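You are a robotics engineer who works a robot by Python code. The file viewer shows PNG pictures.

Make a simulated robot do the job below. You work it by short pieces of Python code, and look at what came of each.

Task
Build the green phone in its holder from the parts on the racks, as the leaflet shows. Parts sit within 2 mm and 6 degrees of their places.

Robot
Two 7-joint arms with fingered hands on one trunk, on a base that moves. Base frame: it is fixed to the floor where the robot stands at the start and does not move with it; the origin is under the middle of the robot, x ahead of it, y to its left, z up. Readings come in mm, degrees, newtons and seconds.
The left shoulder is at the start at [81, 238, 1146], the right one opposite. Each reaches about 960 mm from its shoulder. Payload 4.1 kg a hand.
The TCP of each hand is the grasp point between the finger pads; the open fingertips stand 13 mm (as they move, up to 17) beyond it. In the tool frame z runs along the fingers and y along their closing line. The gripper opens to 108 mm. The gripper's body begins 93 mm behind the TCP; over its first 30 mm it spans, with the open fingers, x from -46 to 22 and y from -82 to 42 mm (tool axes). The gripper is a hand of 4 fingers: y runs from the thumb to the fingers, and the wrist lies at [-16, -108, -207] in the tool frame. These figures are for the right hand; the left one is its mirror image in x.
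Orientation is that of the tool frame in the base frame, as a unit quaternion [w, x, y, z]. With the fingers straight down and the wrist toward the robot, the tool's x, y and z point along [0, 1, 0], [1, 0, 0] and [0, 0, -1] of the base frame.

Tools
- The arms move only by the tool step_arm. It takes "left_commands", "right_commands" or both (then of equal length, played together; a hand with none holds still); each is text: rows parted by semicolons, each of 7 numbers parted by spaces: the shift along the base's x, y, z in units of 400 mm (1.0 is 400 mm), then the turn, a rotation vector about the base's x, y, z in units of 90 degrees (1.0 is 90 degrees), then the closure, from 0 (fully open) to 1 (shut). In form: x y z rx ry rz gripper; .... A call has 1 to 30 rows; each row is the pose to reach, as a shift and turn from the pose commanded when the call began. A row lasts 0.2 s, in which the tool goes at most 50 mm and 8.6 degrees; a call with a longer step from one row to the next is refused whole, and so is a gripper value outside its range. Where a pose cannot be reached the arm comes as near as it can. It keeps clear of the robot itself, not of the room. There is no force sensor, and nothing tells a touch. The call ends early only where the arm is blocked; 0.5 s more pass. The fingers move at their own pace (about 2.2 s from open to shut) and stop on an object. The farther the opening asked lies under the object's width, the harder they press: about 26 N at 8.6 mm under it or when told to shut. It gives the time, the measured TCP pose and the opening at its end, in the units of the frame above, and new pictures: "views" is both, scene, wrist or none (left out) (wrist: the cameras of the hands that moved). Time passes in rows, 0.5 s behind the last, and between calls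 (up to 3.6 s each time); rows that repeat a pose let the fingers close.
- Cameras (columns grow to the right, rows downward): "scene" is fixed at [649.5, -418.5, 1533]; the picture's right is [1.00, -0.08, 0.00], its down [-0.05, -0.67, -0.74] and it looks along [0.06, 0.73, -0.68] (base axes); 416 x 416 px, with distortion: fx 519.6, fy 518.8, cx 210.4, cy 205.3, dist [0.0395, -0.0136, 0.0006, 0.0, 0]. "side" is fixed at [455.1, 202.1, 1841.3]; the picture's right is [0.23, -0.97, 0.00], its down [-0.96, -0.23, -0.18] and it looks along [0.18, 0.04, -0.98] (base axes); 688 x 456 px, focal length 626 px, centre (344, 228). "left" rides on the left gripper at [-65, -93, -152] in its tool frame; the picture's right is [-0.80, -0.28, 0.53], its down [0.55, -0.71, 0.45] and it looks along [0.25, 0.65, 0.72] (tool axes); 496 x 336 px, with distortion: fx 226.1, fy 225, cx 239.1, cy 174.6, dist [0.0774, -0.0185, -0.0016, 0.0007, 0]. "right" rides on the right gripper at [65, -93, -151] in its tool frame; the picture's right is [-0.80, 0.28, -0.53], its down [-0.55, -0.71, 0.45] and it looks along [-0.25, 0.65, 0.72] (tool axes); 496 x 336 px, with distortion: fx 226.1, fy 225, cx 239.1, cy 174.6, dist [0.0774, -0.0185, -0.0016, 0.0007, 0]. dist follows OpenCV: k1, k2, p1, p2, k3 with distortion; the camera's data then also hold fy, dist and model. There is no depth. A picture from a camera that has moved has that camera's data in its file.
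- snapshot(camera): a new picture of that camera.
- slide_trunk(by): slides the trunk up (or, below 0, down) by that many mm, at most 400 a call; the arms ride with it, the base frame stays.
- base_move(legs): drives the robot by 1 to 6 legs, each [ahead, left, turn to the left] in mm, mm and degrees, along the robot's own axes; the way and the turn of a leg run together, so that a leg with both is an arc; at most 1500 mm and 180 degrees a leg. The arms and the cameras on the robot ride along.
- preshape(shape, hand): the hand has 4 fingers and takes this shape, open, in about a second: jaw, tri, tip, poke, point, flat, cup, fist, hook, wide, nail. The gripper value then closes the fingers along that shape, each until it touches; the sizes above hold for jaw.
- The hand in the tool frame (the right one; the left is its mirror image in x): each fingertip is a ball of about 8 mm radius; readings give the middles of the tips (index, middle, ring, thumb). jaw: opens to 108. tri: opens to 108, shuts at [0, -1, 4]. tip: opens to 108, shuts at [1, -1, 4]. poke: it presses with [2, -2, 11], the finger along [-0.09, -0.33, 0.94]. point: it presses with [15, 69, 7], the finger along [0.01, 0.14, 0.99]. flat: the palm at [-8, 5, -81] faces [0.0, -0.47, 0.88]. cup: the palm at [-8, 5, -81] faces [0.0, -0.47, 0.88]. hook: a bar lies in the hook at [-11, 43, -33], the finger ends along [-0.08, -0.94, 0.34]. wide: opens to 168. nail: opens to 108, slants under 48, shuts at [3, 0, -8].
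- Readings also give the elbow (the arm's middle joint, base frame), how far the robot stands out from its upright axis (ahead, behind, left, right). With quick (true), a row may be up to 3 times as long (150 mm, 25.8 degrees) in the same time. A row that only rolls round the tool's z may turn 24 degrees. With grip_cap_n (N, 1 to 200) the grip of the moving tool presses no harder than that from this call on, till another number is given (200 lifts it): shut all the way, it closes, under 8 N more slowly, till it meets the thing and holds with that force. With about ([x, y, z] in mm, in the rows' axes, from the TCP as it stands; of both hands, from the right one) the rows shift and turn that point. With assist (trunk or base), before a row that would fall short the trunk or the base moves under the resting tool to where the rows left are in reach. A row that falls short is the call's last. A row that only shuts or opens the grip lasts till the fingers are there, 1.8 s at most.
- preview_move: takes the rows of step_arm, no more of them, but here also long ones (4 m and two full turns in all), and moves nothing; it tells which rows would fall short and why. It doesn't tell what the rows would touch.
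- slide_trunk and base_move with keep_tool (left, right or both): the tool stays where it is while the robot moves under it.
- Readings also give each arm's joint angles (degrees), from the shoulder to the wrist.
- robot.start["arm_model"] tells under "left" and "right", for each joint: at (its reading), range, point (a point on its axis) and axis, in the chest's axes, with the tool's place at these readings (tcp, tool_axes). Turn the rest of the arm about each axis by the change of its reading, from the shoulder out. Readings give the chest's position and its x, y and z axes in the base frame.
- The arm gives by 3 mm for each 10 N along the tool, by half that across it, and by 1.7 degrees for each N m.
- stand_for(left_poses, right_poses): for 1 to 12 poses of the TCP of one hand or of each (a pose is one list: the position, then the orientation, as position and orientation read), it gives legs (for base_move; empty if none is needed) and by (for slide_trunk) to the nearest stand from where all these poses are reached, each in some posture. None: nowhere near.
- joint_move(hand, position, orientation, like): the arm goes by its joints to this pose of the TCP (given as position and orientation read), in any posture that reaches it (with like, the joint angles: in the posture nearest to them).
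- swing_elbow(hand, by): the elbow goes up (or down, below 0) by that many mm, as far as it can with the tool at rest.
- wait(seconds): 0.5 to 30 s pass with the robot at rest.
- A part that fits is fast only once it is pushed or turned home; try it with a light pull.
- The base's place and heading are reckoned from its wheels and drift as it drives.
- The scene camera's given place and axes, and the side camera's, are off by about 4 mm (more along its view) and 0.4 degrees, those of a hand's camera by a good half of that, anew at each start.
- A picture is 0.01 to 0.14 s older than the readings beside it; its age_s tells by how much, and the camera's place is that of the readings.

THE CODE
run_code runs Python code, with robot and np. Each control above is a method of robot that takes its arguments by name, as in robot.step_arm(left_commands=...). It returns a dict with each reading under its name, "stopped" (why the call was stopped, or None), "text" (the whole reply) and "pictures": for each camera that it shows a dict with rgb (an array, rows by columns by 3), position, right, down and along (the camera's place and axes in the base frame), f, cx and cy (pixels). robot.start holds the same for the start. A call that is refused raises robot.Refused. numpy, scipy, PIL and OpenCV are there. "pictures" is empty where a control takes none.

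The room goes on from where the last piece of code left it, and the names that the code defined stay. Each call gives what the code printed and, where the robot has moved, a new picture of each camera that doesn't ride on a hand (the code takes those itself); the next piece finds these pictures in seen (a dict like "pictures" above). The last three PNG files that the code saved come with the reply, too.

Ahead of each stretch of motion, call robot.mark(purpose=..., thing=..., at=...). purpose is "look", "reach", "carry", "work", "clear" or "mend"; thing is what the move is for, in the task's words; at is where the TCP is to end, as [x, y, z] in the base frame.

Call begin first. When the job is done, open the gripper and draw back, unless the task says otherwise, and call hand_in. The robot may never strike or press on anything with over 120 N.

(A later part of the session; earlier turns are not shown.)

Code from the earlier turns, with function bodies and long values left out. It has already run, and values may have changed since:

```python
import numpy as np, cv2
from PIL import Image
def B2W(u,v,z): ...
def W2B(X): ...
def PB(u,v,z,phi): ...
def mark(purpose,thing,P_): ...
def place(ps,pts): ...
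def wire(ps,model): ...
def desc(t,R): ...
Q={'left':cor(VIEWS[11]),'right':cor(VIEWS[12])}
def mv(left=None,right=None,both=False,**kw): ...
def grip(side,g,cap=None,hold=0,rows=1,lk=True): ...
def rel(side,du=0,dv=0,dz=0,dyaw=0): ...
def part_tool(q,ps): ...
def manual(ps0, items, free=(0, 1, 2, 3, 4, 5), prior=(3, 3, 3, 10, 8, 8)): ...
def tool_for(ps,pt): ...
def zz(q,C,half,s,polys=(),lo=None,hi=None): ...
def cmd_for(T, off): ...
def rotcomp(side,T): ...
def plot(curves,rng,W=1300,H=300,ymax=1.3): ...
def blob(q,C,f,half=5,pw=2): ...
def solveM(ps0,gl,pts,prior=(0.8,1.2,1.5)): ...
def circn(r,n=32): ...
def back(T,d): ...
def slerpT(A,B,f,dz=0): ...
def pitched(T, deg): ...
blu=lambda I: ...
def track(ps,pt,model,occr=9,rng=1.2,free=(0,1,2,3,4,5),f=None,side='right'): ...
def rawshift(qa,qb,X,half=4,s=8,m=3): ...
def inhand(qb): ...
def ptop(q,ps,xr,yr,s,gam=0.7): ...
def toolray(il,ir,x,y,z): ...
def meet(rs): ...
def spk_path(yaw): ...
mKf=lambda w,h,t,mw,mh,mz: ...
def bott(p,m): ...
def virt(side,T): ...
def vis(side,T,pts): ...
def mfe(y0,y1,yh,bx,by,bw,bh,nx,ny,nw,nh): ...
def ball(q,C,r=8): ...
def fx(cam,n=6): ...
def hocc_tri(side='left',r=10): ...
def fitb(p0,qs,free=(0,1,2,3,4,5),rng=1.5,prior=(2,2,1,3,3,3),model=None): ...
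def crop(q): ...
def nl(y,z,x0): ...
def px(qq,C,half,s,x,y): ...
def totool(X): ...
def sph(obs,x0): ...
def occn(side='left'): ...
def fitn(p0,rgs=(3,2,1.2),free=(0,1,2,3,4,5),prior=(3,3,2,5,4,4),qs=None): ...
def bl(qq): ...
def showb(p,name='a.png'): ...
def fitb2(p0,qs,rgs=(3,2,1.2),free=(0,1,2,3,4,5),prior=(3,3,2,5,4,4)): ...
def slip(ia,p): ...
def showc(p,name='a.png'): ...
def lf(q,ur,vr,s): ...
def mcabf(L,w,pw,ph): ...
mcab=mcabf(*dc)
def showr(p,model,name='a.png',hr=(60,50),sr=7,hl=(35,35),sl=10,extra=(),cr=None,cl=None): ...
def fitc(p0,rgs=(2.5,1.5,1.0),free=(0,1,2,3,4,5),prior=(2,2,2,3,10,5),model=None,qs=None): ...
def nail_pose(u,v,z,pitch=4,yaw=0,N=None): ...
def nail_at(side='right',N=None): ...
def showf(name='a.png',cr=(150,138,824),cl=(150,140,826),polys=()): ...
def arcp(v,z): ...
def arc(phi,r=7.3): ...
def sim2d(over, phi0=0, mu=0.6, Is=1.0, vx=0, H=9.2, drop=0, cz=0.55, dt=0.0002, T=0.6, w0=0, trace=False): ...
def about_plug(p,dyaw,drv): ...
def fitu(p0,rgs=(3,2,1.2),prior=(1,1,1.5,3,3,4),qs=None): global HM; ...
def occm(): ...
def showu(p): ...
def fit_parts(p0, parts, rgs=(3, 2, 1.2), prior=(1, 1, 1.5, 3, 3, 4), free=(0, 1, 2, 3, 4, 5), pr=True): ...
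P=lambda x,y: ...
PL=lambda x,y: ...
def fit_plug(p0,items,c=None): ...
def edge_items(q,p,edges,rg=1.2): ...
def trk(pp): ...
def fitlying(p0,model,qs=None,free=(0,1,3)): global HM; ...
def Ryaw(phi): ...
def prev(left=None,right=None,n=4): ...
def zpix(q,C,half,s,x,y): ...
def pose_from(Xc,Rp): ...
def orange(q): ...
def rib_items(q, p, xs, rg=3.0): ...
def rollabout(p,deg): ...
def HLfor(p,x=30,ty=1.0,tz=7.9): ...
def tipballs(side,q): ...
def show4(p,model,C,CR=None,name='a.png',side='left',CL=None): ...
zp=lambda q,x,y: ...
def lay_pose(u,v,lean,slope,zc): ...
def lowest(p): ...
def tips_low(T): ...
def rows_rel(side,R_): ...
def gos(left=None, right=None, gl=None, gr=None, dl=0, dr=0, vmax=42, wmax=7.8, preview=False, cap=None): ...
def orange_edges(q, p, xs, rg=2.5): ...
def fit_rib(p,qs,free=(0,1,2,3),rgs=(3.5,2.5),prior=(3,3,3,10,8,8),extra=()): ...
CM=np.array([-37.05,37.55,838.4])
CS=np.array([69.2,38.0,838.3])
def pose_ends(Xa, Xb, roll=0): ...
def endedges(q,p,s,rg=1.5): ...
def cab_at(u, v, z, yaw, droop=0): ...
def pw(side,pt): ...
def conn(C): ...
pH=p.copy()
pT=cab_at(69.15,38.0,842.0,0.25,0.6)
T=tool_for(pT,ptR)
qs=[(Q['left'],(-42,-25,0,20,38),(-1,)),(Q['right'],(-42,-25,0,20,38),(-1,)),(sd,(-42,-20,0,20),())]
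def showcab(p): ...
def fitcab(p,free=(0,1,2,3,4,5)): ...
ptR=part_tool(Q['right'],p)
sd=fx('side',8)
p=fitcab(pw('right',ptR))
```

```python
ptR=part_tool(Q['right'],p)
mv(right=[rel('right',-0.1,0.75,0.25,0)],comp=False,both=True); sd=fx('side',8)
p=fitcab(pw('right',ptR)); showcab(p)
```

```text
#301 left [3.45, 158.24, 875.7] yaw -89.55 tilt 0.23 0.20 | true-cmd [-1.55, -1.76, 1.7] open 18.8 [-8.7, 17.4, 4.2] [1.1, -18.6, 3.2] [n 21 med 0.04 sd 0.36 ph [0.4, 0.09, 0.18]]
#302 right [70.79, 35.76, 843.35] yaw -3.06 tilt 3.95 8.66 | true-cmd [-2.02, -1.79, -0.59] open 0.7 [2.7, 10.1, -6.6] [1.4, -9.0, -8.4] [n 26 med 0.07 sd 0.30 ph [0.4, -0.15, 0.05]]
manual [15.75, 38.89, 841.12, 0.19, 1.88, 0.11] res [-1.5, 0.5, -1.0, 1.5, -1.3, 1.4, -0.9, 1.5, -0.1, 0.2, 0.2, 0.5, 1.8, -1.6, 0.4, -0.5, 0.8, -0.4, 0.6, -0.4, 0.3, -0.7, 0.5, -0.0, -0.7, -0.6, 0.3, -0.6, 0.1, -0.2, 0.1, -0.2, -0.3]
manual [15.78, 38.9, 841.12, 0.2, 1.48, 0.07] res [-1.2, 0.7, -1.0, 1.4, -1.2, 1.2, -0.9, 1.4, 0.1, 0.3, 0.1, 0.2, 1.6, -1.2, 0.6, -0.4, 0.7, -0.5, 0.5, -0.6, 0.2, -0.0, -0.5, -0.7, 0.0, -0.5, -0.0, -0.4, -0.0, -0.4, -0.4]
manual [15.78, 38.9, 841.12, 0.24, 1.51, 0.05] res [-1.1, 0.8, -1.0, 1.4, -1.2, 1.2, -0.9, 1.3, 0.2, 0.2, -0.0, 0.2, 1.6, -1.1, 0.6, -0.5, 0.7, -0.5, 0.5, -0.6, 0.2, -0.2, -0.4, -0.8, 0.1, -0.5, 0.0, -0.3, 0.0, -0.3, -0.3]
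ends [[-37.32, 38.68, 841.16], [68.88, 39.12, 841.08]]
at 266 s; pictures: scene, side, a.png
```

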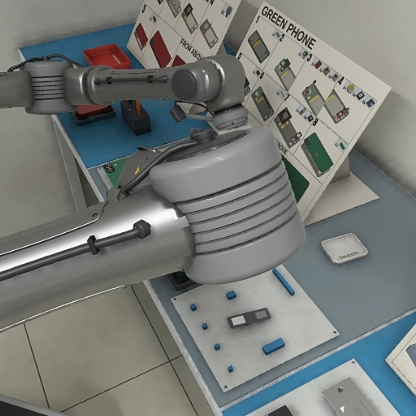

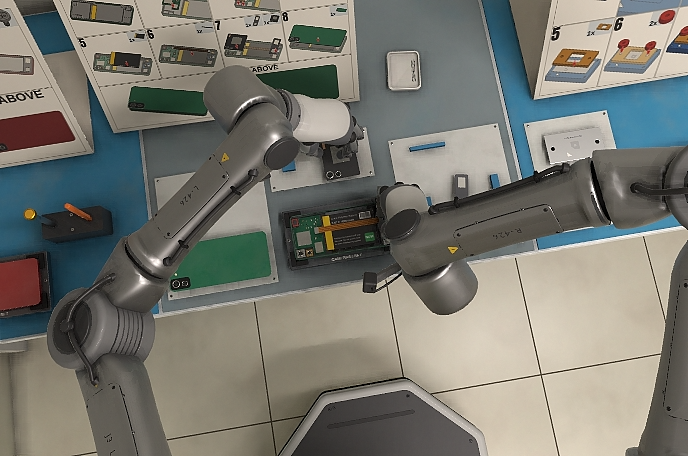

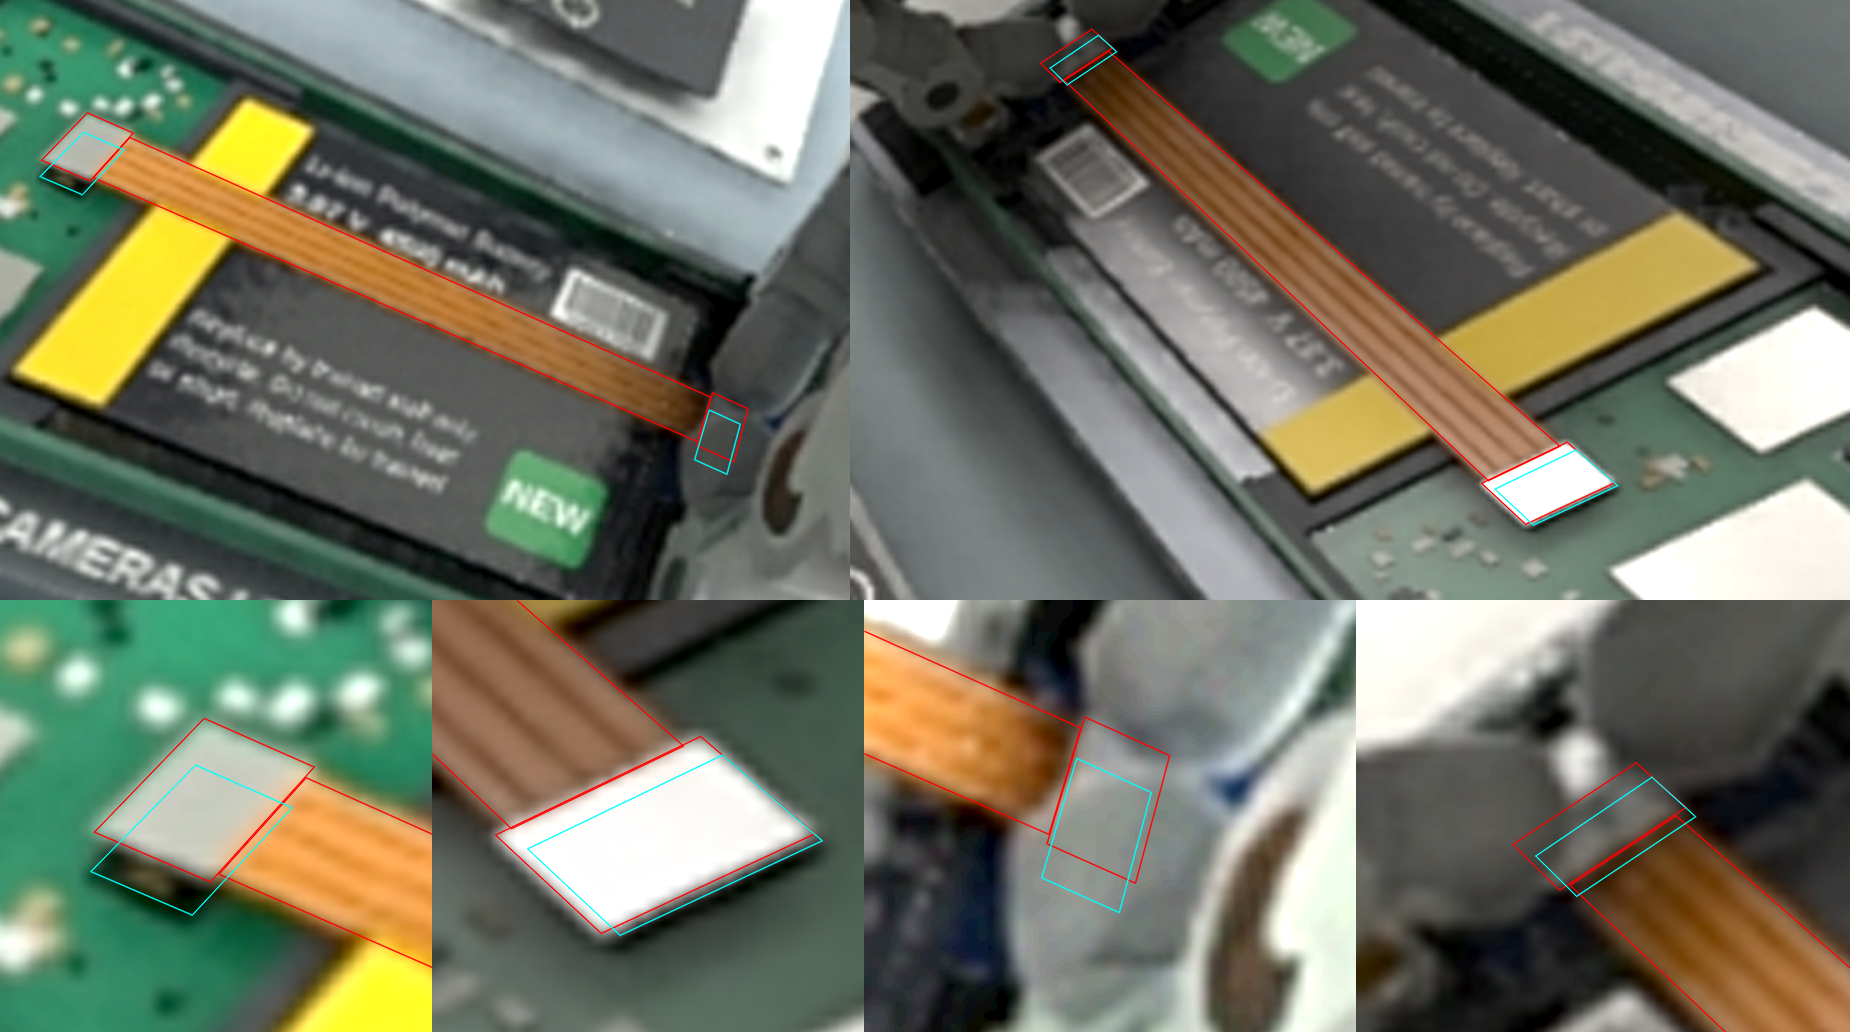

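```python
ptR=part_tool(Q['right'],p)
mv(right=[rel('right',0.03,-0.32,0,0)],comp=False,both=True); sd=fx('side',8)
p=fitcab(pw('right',ptR)); showcab(p)
```

```text
#303 left [3.53, 158.26, 875.76] yaw -89.55 tilt 0.21 0.21 | true-cmd [-1.47, -1.74, 1.76] open 18.8 [-8.7, 17.4, 4.2] [1.1, -18.6, 3.2] [n 20 med 0.03 sd 0.36 ph [0.4, 0.04, 0.15]]
#304 right [71.09, 35.39, 843.45] yaw -3.09 tilt 4.02 8.67 | true-cmd [-1.75, -1.84, -0.5] open 0.7 [2.7, 10.1, -6.6] [1.4, -9.0, -8.4] [n 26 med 0.08 sd 0.29 ph [0.4, -0.15, 0.05]]
manual [16.08, 38.82, 840.87, 0.12, 1.9, 0.1] res [-1.7, 0.5, -1.2, 1.4, -1.4, 1.3, -1.0, 1.3, -0.4, 0.4, -0.2, 0.7, 1.8, -1.6, 0.2, -0.7, 0.6, -0.6, 0.5, -0.5, 0.1, -0.8, 0.7, -0.8, -0.6, -0.0, 1.1, 0.2, 0.7, 0.3, 0.9, 0.2, 0.3]
manual [16.07, 38.83, 840.87, 0.14, 1.57, 0.09] res [-1.3, 0.6, -1.2, 1.2, -1.2, 1.2, -0.9, 1.1, -0.5, 0.1, -0.4, 1.0, 1.6, -1.2, 0.4, -0.8, 0.5, -0.6, 0.3, -0.5, 0.3, -0.2, 0.6, -0.7, -0.9, -0.3, 0.8, 0.2, 0.7, 0.1, 0.8, 0.1, 0.3]
manual [16.06, 38.84, 840.86, 0.13, 1.69, 0.11] res [-1.4, 0.7, -1.2, 1.2, -1.2, 1.2, -0.9, 1.2, -0.3, 0.4, -0.3, 0.6, 1.4, -1.3, 0.3, -0.8, 0.5, -0.6, 0.5, -0.4, 0.4, -0.7, 0.5, -0.3, -0.5, -0.4, 0.8, 0.2, 0.6, 0.2, 0.8, 0.2, 0.3]
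ends [[-37.04, 38.71, 840.96], [69.16, 38.96, 840.76]]
at 267 s; pictures: scene, side, a.png
```

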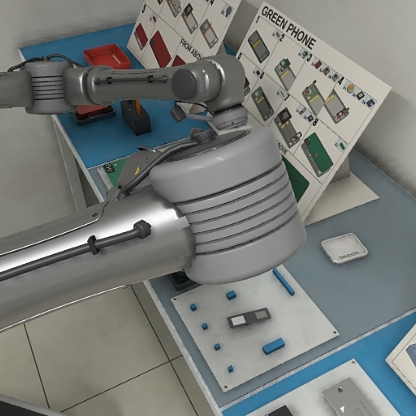

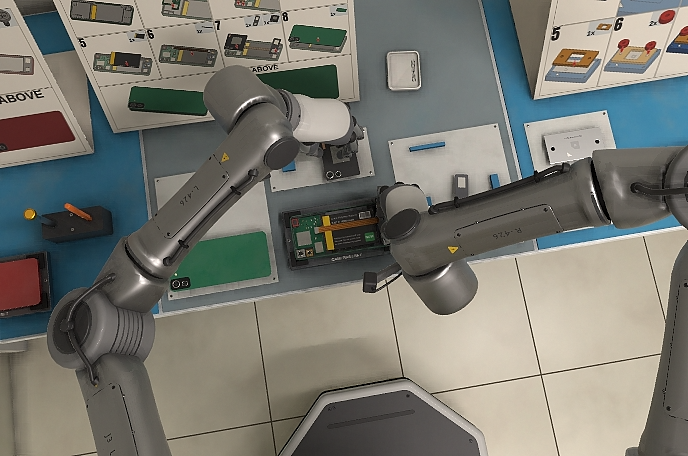

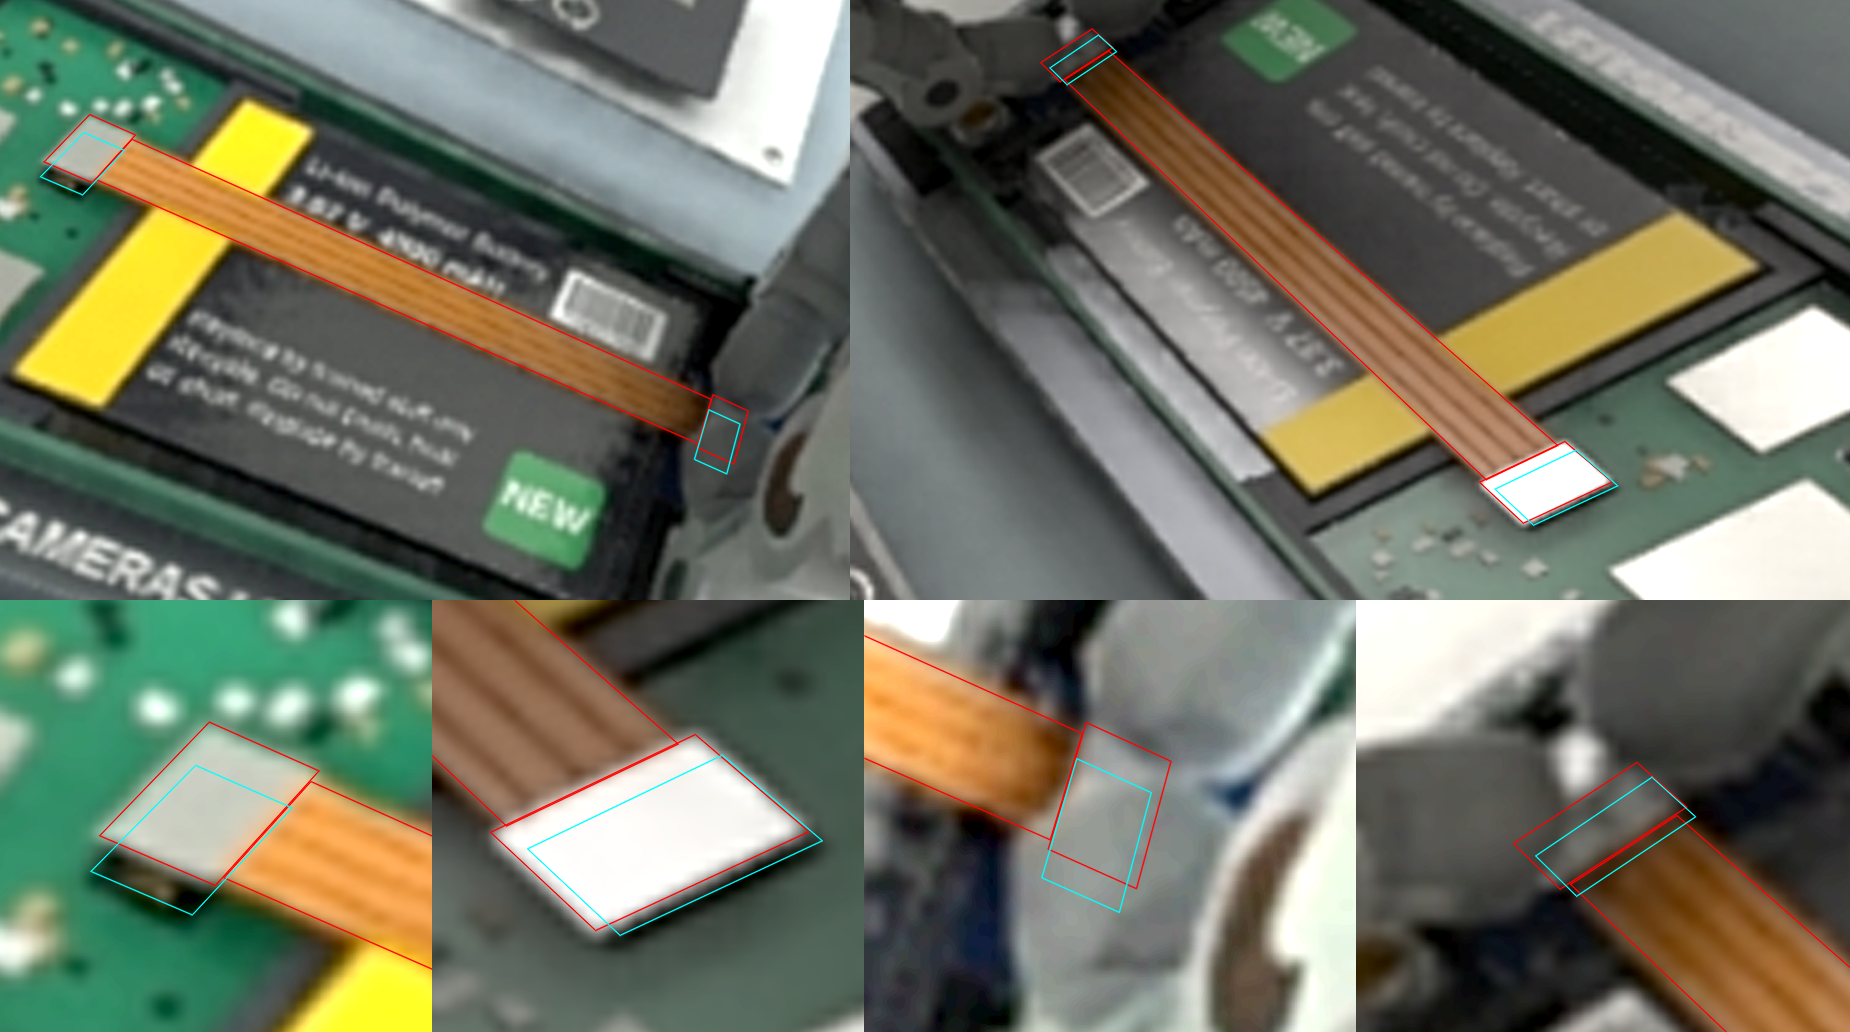

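```python
ptR=part_tool(Q['right'],p)
mv(right=[rel('right',0,-0.6,0,0.05)],comp=False,both=True); sd=fx('side',8)
p=fitcab(pw('right',ptR)); showcab(p)
```

```text
#305 left [3.56, 158.29, 875.75] yaw -89.54 tilt 0.20 0.22 | true-cmd [-1.44, -1.71, 1.75] open 18.8 [-8.7, 17.4, 4.2] [1.1, -18.6, 3.2] [n 22 med 0.05 sd 0.36 ph [0.4, -0.03, 0.11]]
#306 right [70.94, 34.61, 843.52] yaw -3.07 tilt 4.07 8.72 | true-cmd [-1.9, -2.01, -0.43] open 0.7 [2.7, 10.1, -6.6] [1.4, -9.0, -8.4] [n 26 med 0.07 sd 0.30 ph [0.4, -0.15, 0.05]]
manual [15.95, 37.86, 841.03, 0.15, 2.12, -0.08] res [-1.4, 0.5, -1.3, 1.1, -1.1, 1.0, -1.0, 1.7, -0.1, 0.1, -0.3, 1.1, 1.7, -1.5, 0.5, -0.7, 0.7, -0.4, 0.6, -0.6, 0.1, -0.3, 0.4, -0.8, -0.6, -0.1, 0.6, 0.0, 0.7, 0.0, 0.7, -0.0, 0.6]
manual [15.95, 37.84, 841.06, 0.09, 2.08, -0.22] res [-1.4, 0.9, -1.0, 1.1, -0.7, 1.3, -0.4, -0.1, -0.2, -0.4, 0.9, 1.2, -1.3, 0.6, -0.7, 0.5, -0.4, 0.5, -0.4, -0.3, 0.6, -0.6, -0.7, -0.4, 0.5, -0.0, 0.7, 0.0, 0.7, 0.1, 0.7]
manual [15.94, 37.83, 841.09, 0.09, 2.31, -0.21] res [-1.4, 1.0, -1.1, 1.1, -0.8, 1.3, -0.4, -0.2, -0.2, -0.3, 0.8, 1.1, -1.3, 0.6, -0.7, 0.6, -0.5, 0.4, -0.3, -0.3, 0.7, -0.6, -0.5, -0.3, 0.5, 0.0, 0.7, 0.0, 0.7, 0.0, 0.7]
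ends [[-37.16, 37.75, 840.9], [69.04, 37.91, 841.29]]
at 268 s; pictures: scene, side, a.png
```

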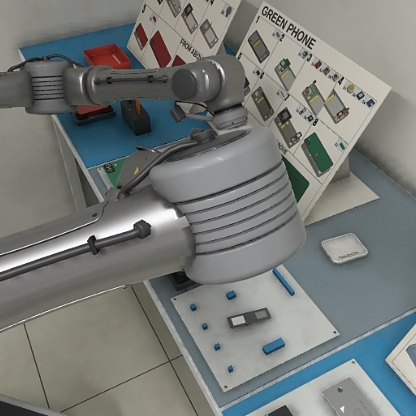

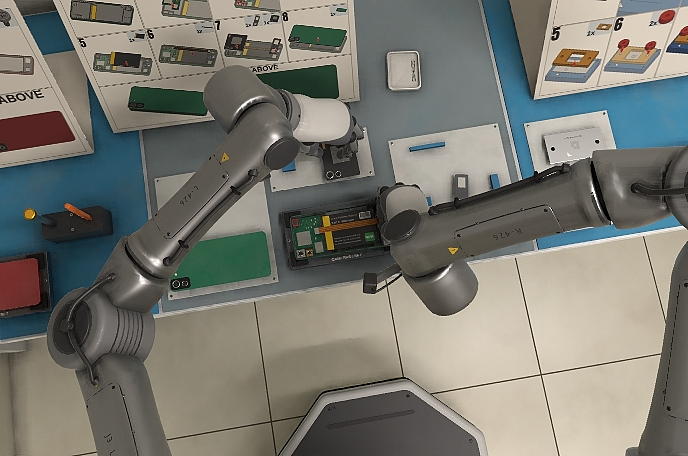

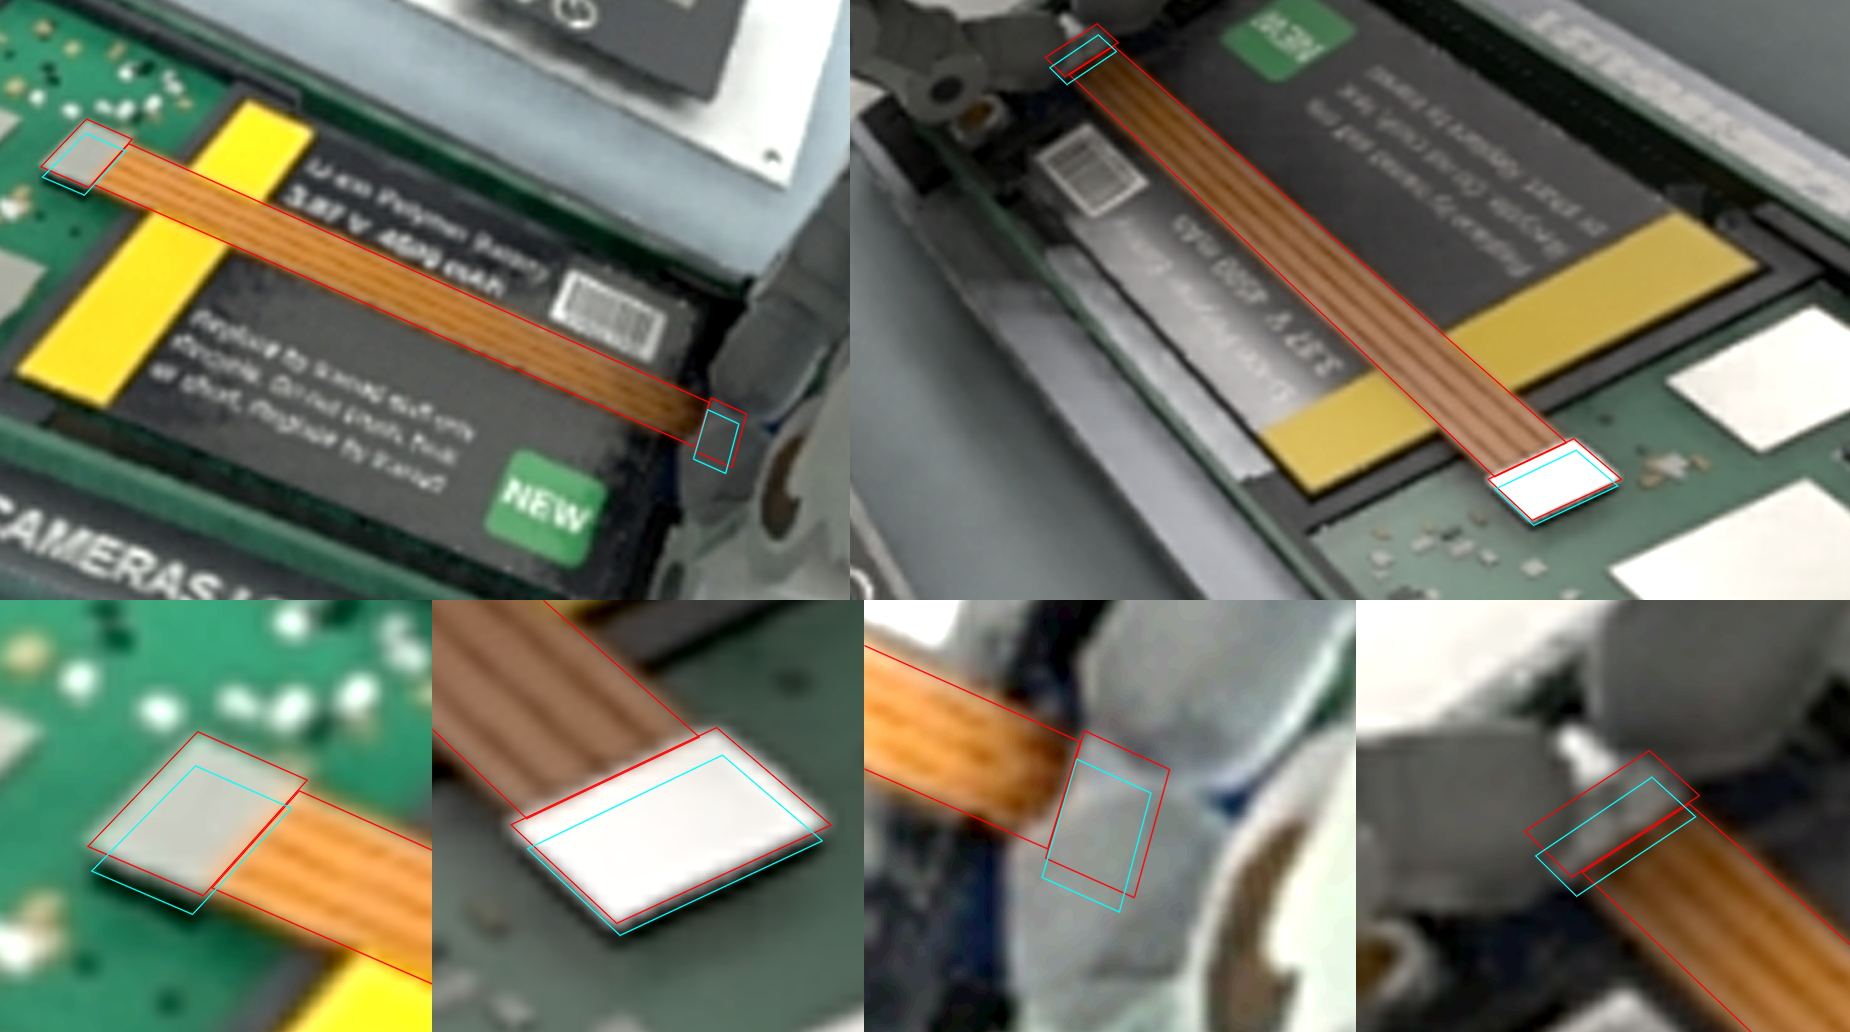

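```python
ptR=part_tool(Q['right'],p); p_before=p.copy()
mark('work','flex cable',rel('right',0,0,-1.3))
mv(right=[rel('right',0,0,-1.3,0)],comp=False,both=True,nmin=2); sd=fx('side',8)
p=fitcab(p_before); showcab(p)
```

```text
#307 left [4.25, 158.45, 875.0] yaw -89.54 tilt 0.08 0.14 | true-cmd [-0.75, -1.55, 1.0] open 18.8 [-8.7, 17.4, 4.2] [1.1, -18.6, 3.2] [n 22 med 0.08 sd 0.26 ph [0.4, 0.15, 0.21]]
#308 right [70.06, 35.07, 843.03] yaw -3.09 tilt 4.05 8.66 | true-cmd [-2.78, -1.56, 0.39] open 1.4 [2.7, 10.1, -6.6] [1.8, -9.4, -9.5] [n 27 med 0.05 sd 0.22 ph [0.4, -0.15, 0.05]]
manual [15.62, 38.35, 840.91, -0.03, 1.65, 0.28] res [2.1, -1.8, 0.8, -1.0, 1.3, -0.7, 1.5, -0.6, -1.7, -1.3, -0.0, 1.2, 1.0, -1.9, 0.2, -0.8, 0.6, -0.5, 0.7, -0.4, 0.6, 1.1, 2.4, -1.6, -1.3, -0.8, 0.2, -0.5, 0.2, -0.2, 0.4, -0.0, 0.3]
manual [15.58, 38.35, 840.87, -0.01, 1.44, 0.39] res [2.3, -1.4, -0.7, 1.4, -0.6, 1.3, -0.7, -1.6, -1.6, 0.3, 1.0, 0.7, -1.5, 0.2, -0.6, 0.6, -0.4, 0.8, -0.2, 1.6, 2.2, -1.6, -1.5, -1.0, 0.0, -0.5, 0.2, -0.2, 0.2, -0.0, 0.5]
manual [15.58, 38.35, 840.87, -0.0, 1.56, 0.36] res [2.3, -1.5, -0.7, 1.4, -0.7, 1.4, -0.7, -1.7, -1.5, 0.2, 1.1, 0.7, -1.4, 0.2, -0.7, 0.6, -0.4, 0.8, -0.2, 1.5, 2.2, -1.8, -1.2, -1.0, 0.0, -0.5, 0.2, -0.2, 0.3, -0.0, 0.5]
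ends [[-37.52, 38.35, 841.2], [68.68, 38.36, 840.54]]
at 268 s; pictures: scene, side, a.png
```

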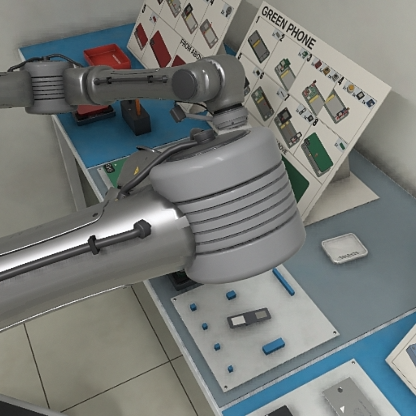

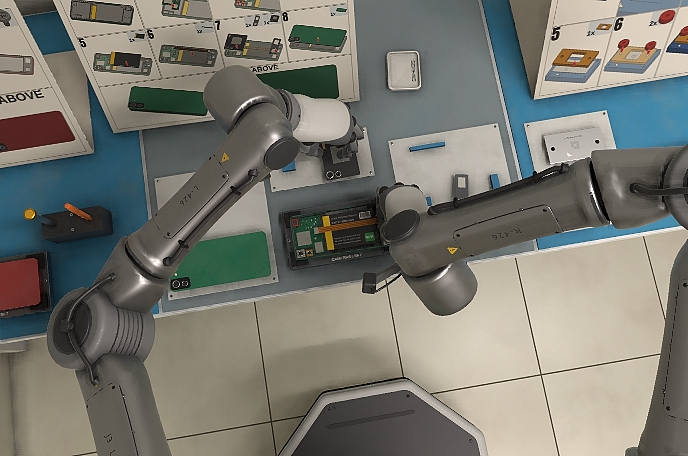

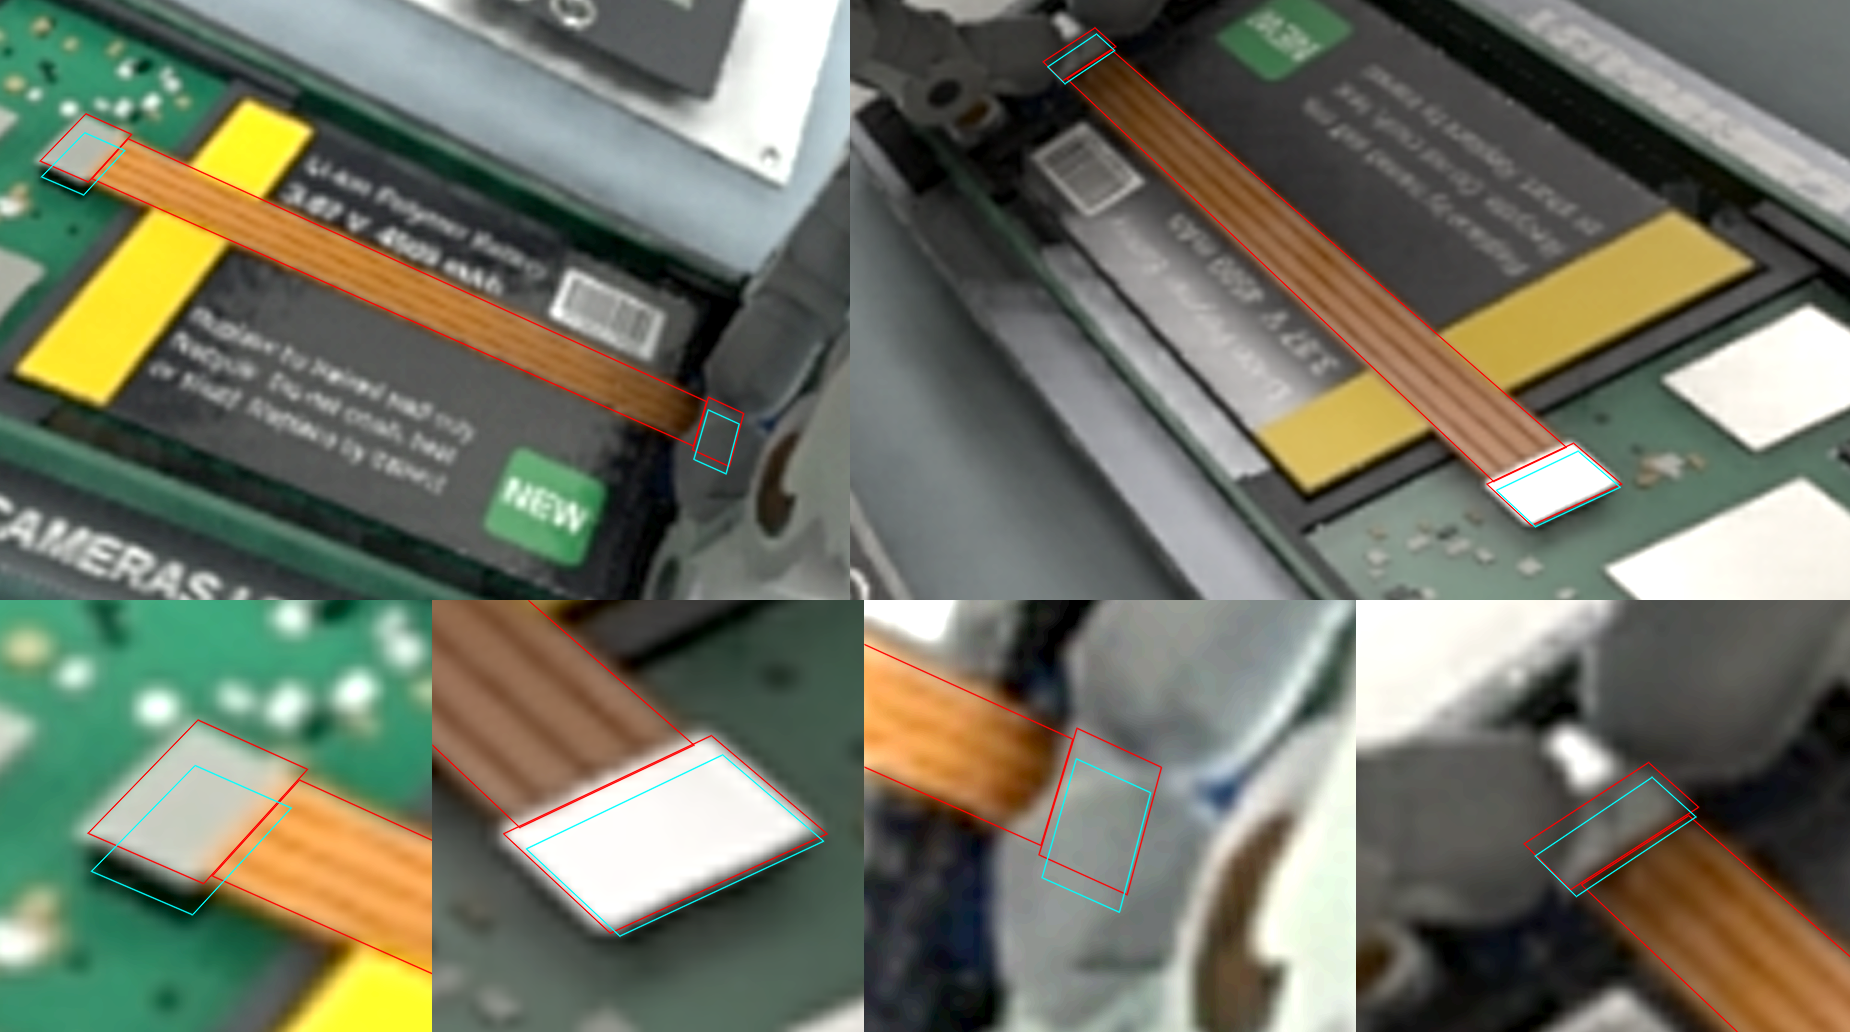

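```python
mark('clear','flex cable',rel('right',0,0,12))
mv(right=[rel('right',0.15,-0.1,1.1,0)],comp=False,both=True); sd=fx('side',8)
p=fitcab(p); e=W2B(place(p,[(0,0,0)])[0])[:2]-np.array([16.08,37.78]); print('err',e)
if np.linalg.norm(e)<0.75:
    grip('right',0.91,rows=1,lk=False)
    mv(right=[rel('right',0,0,10)],comp=False,both=True,vmax=6,nmin=2); sd=fx('side',8)
    p=fitcab(p)
showcab(p)
```

```text
#309 left [3.49, 158.34, 875.58] yaw -89.55 tilt 0.24 0.20 | true-cmd [-1.51, -1.66, 1.58] open 18.8 [-8.7, 17.4, 4.2] [1.1, -18.6, 3.2] [n 21 med 0.05 sd 0.36 ph [0.4, 0.04, 0.15]]
#310 right [71.18, 35.39, 843.34] yaw -3.04 tilt 3.98 8.72 | true-cmd [-1.81, -1.14, -0.4] open 0.8 [2.7, 10.1, -6.6] [2.1, -9.6, -7.3] [n 26 med 0.07 sd 0.29 ph [0.4, -0.15, 0.05]]
manual [15.98, 38.43, 840.8, 0.37, 2.01, 0.02] res [2.4, -2.2, 0.7, -1.4, 0.9, -1.1, 1.2, -1.0, 1.2, -0.3, 0.5, -1.1, -0.0, -1.4, 1.9, -1.6, 0.6, -0.9, 1.0, -0.5, 0.6, -0.6, -0.0, -0.7, 0.4, -0.3, -0.1, 0.2, 0.5, 0.2, 0.8, 0.2, 0.9, 0.4, 0.4]
manual [15.95, 38.43, 840.85, 0.43, 2.29, 0.13] res [-1.5, 1.0, -1.3, 1.1, -1.1, 1.1, -1.0, 1.2, 0.1, 0.5, -0.5, 0.4, 1.3, -1.4, 0.5, -0.9, 0.7, -0.4, 0.5, -0.5, -0.8, 0.2, -0.7, 0.0, 0.2, 0.4, 0.2, 0.9, 0.2, 0.8, 0.3, 0.3]
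manual [15.96, 38.42, 840.86, 0.44, 2.14, 0.16] res [-1.6, 1.0, -1.3, 1.0, -1.0, 1.2, -1.0, 1.1, -0.1, 0.5, -0.5, 0.5, 1.3, -1.4, 0.5, -0.9, 0.7, -0.4, 0.5, -0.5, -0.9, 0.4, -0.5, -0.1, 0.2, 0.3, 0.2, 0.8, 0.2, 0.8, 0.3, 0.3]
ends [[-37.14, 38.02, 841.0], [69.06, 38.83, 840.72]]
err [-0.1  0.6]
#311 left [3.52, 158.37, 875.57] yaw -89.56 tilt 0.18 0.17 | true-cmd [-1.48, -1.63, 1.57] open 18.8 [-8.7, 17.4, 4.2] [1.1, -18.6, 3.2] [n 24 med 0.06 sd 0.34 ph [0.4, 0.08, 0.17]]
#312 right [70.3, 34.32, 852.09] yaw -3.02 tilt 4.07 8.73 | true-cmd [-2.69, -2.2, -1.65] open 11.0 [2.0, 13.0, -6.2] [1.0, -14.6, -9.3] [n 29 med 0.05 sd 0.24 ph [0.4, -0.15, 0.05]]
manual [16.19, 39.03, 840.9, -0.16, 2.14, 0.11] res [-1.7, 0.3, -1.1, 1.3, -1.2, 1.2, -0.8, 1.4, 0.2, 0.7, 0.1, 1.4, -1.3, 0.4, -0.3, 0.5, -0.9, 0.6, -0.5, 0.3, -1.7, 0.6, 0.1, -0.5, -0.1, 1.4, 0.0, 0.3, 0.3, 0.8, 0.0, -0.2]
manual [16.2, 39.08, 840.87, -0.21, 1.73, 0.07] res [-1.4, 0.7, -1.2, 1.2, -1.1, 1.2, -0.8, 1.3, 0.4, 0.6, -0.4, 0.3, 1.6, -0.9, 0.4, -0.3, 0.6, -0.8, 0.5, -0.6, 0.4, -1.5, 0.4, -0.1, -0.3, -0.8, 1.0, -0.1, 0.2, 0.1, 0.6, -0.1, -0.2]
manual [16.16, 39.08, 840.87, -0.2, 1.54, 0.05] res [-1.3, 0.8, -1.1, 1.1, -1.2, 1.1, -0.8, 1.3, 0.2, 0.6, -0.3, 0.2, 1.6, -1.0, 0.4, -0.4, 0.5, -0.7, 0.5, -0.6, 0.5, -1.4, 0.5, -0.1, -0.5, -0.8, 1.0, 0.0, 0.2, 0.2, 0.7, -0.2, -0.3]
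ends [[-36.94, 39.26, 840.91], [69.26, 38.9, 840.82]]
at 272 s; pictures: scene, side, a.png
```

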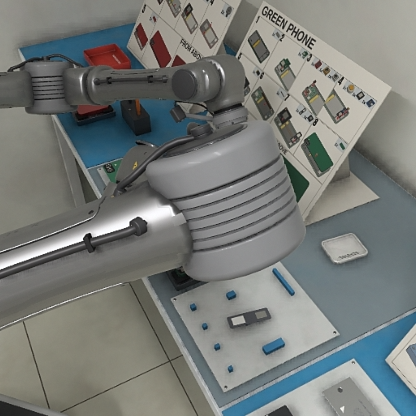

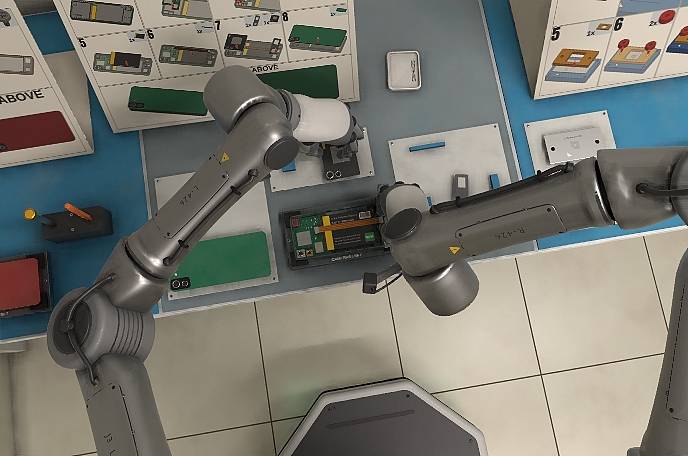

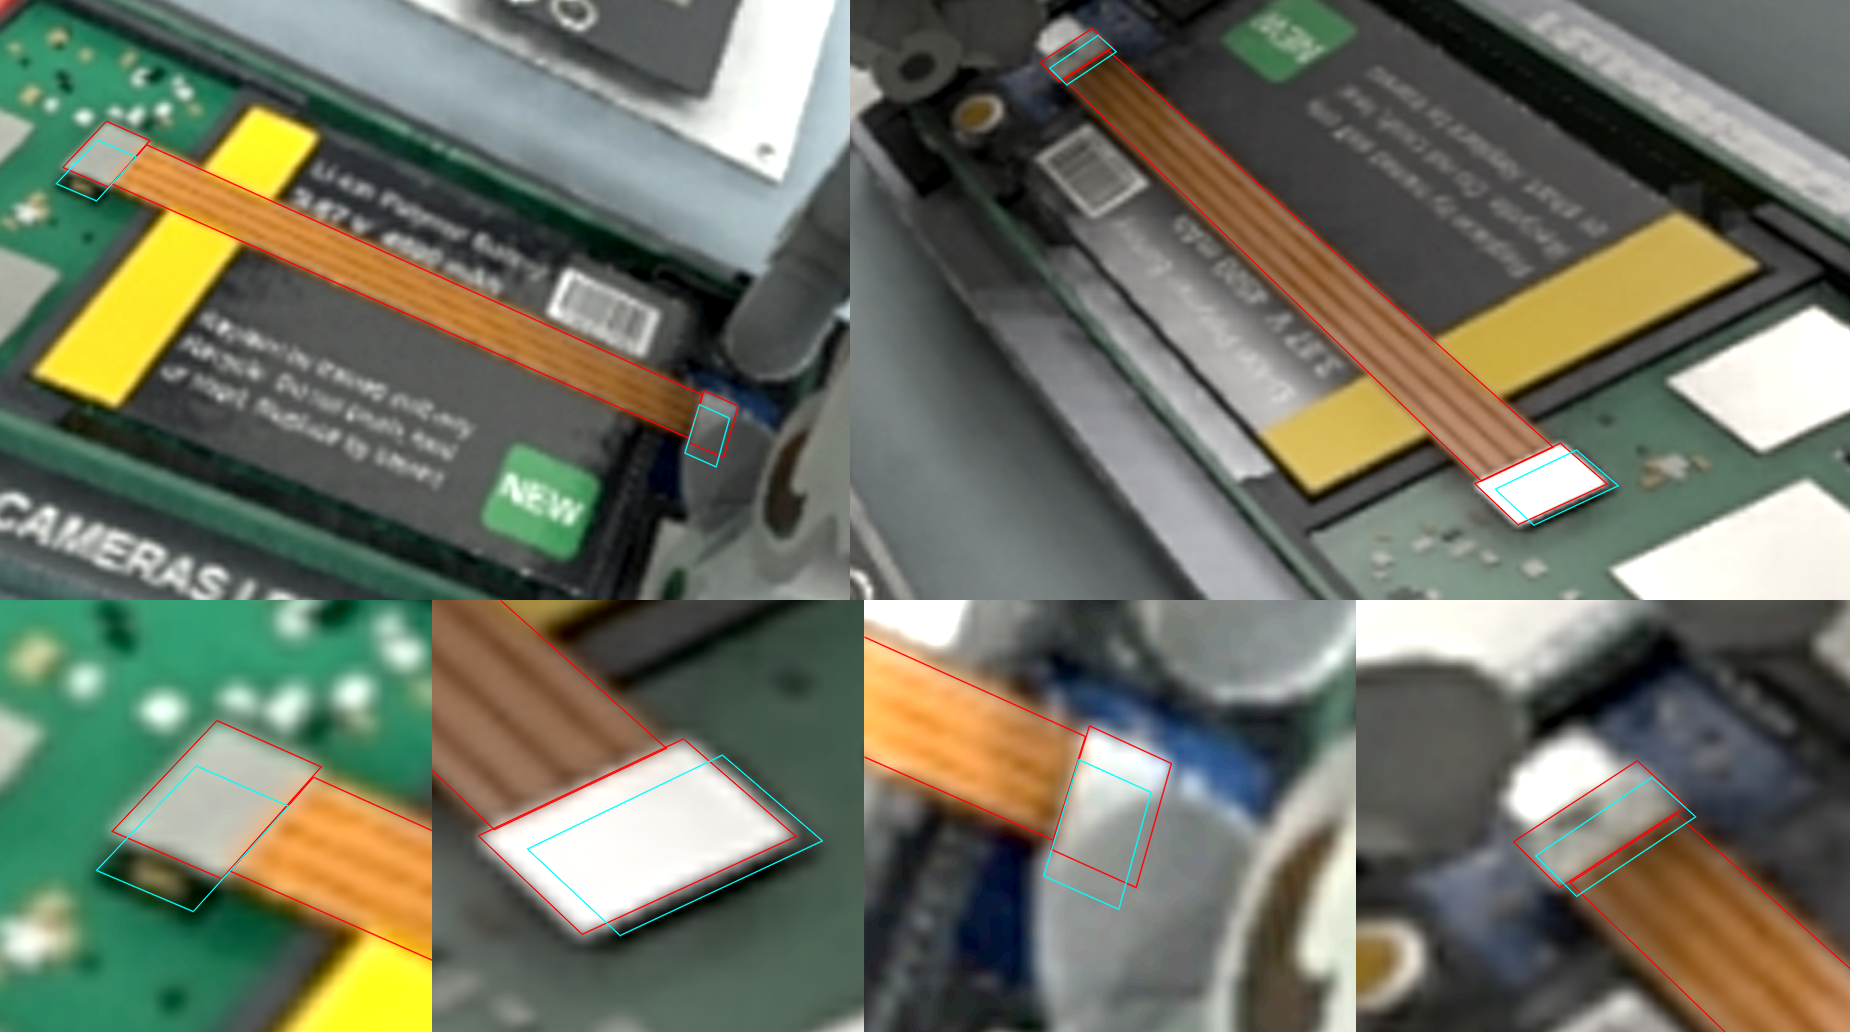

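```python
pC=p.copy()
T=pitched(PB(-35.0,39.26-3.3,843.6,0),3.5)
mark('mend','flex cable',T)
off=(-2.5,-1.8,-0.8)
W=[slerpT(Q['right']['tool'],T,0.45,dz=8),(T[0]+[0,0,7],T[1])]
mv(right=[rotcomp('right',cmd_for(w,off)) for w in W],comp=False,both=True)
d=W2B(T[0])-W2B(Q['right']['tool'][0]); print(d)
mv(right=[rel('right',*d)],comp=False,both=True,vmax=4,nmin=2); sd=fx('side',8)
tR,RR=Q['right']['tool']; print('plug in tool',(RR.T@(place(pC,[(-53.1,0,0)])[0]-tR)).round(2))
showcab(pC)
```

```text
#313 left [3.6, 158.36, 875.5] yaw -89.56 tilt 0.17 0.17 | true-cmd [-1.4, -1.64, 1.5] open 18.8 [-8.7, 17.4, 4.2] [1.1, -18.6, 3.2] [n 31 med 0.05 sd 0.35 ph [0.4, 0.06, 0.16]]
#314 right [-35.72, 35.65, 848.22] yaw -0.16 tilt 3.38 -0.23 | true-cmd [-3.22, -2.11, -3.18] open 10.9 [2.0, 13.0, -6.2] [1.0, -14.6, -9.3] [n 36 med 0.06 sd 0.21 ph [0.4, -0.15, 0.05]]
[ 0.7  0.3 -4.6]
#315 left [3.52, 158.43, 875.44] yaw -89.55 tilt 0.15 0.16 | true-cmd [-1.48, -1.57, 1.44] open 18.8 [-8.7, 17.4, 4.2] [1.1, -18.6, 3.2] [n 30 med 0.04 sd 0.35 ph [0.4, -0.15, 0.05]]
#316 right [-34.75, 36.04, 846.15] yaw -0.15 tilt 3.35 -0.18 | true-cmd [-2.98, -2.04, -0.62] open 10.9 [2.0, 13.0, -6.2] [1.0, -14.6, -9.3] [n 36 med 0.06 sd 0.22 ph [0.4, -0.15, 0.05]]
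plug in tool [2.2 2.9 5.4]
at 274 s; pictures: scene, side, a.png
```

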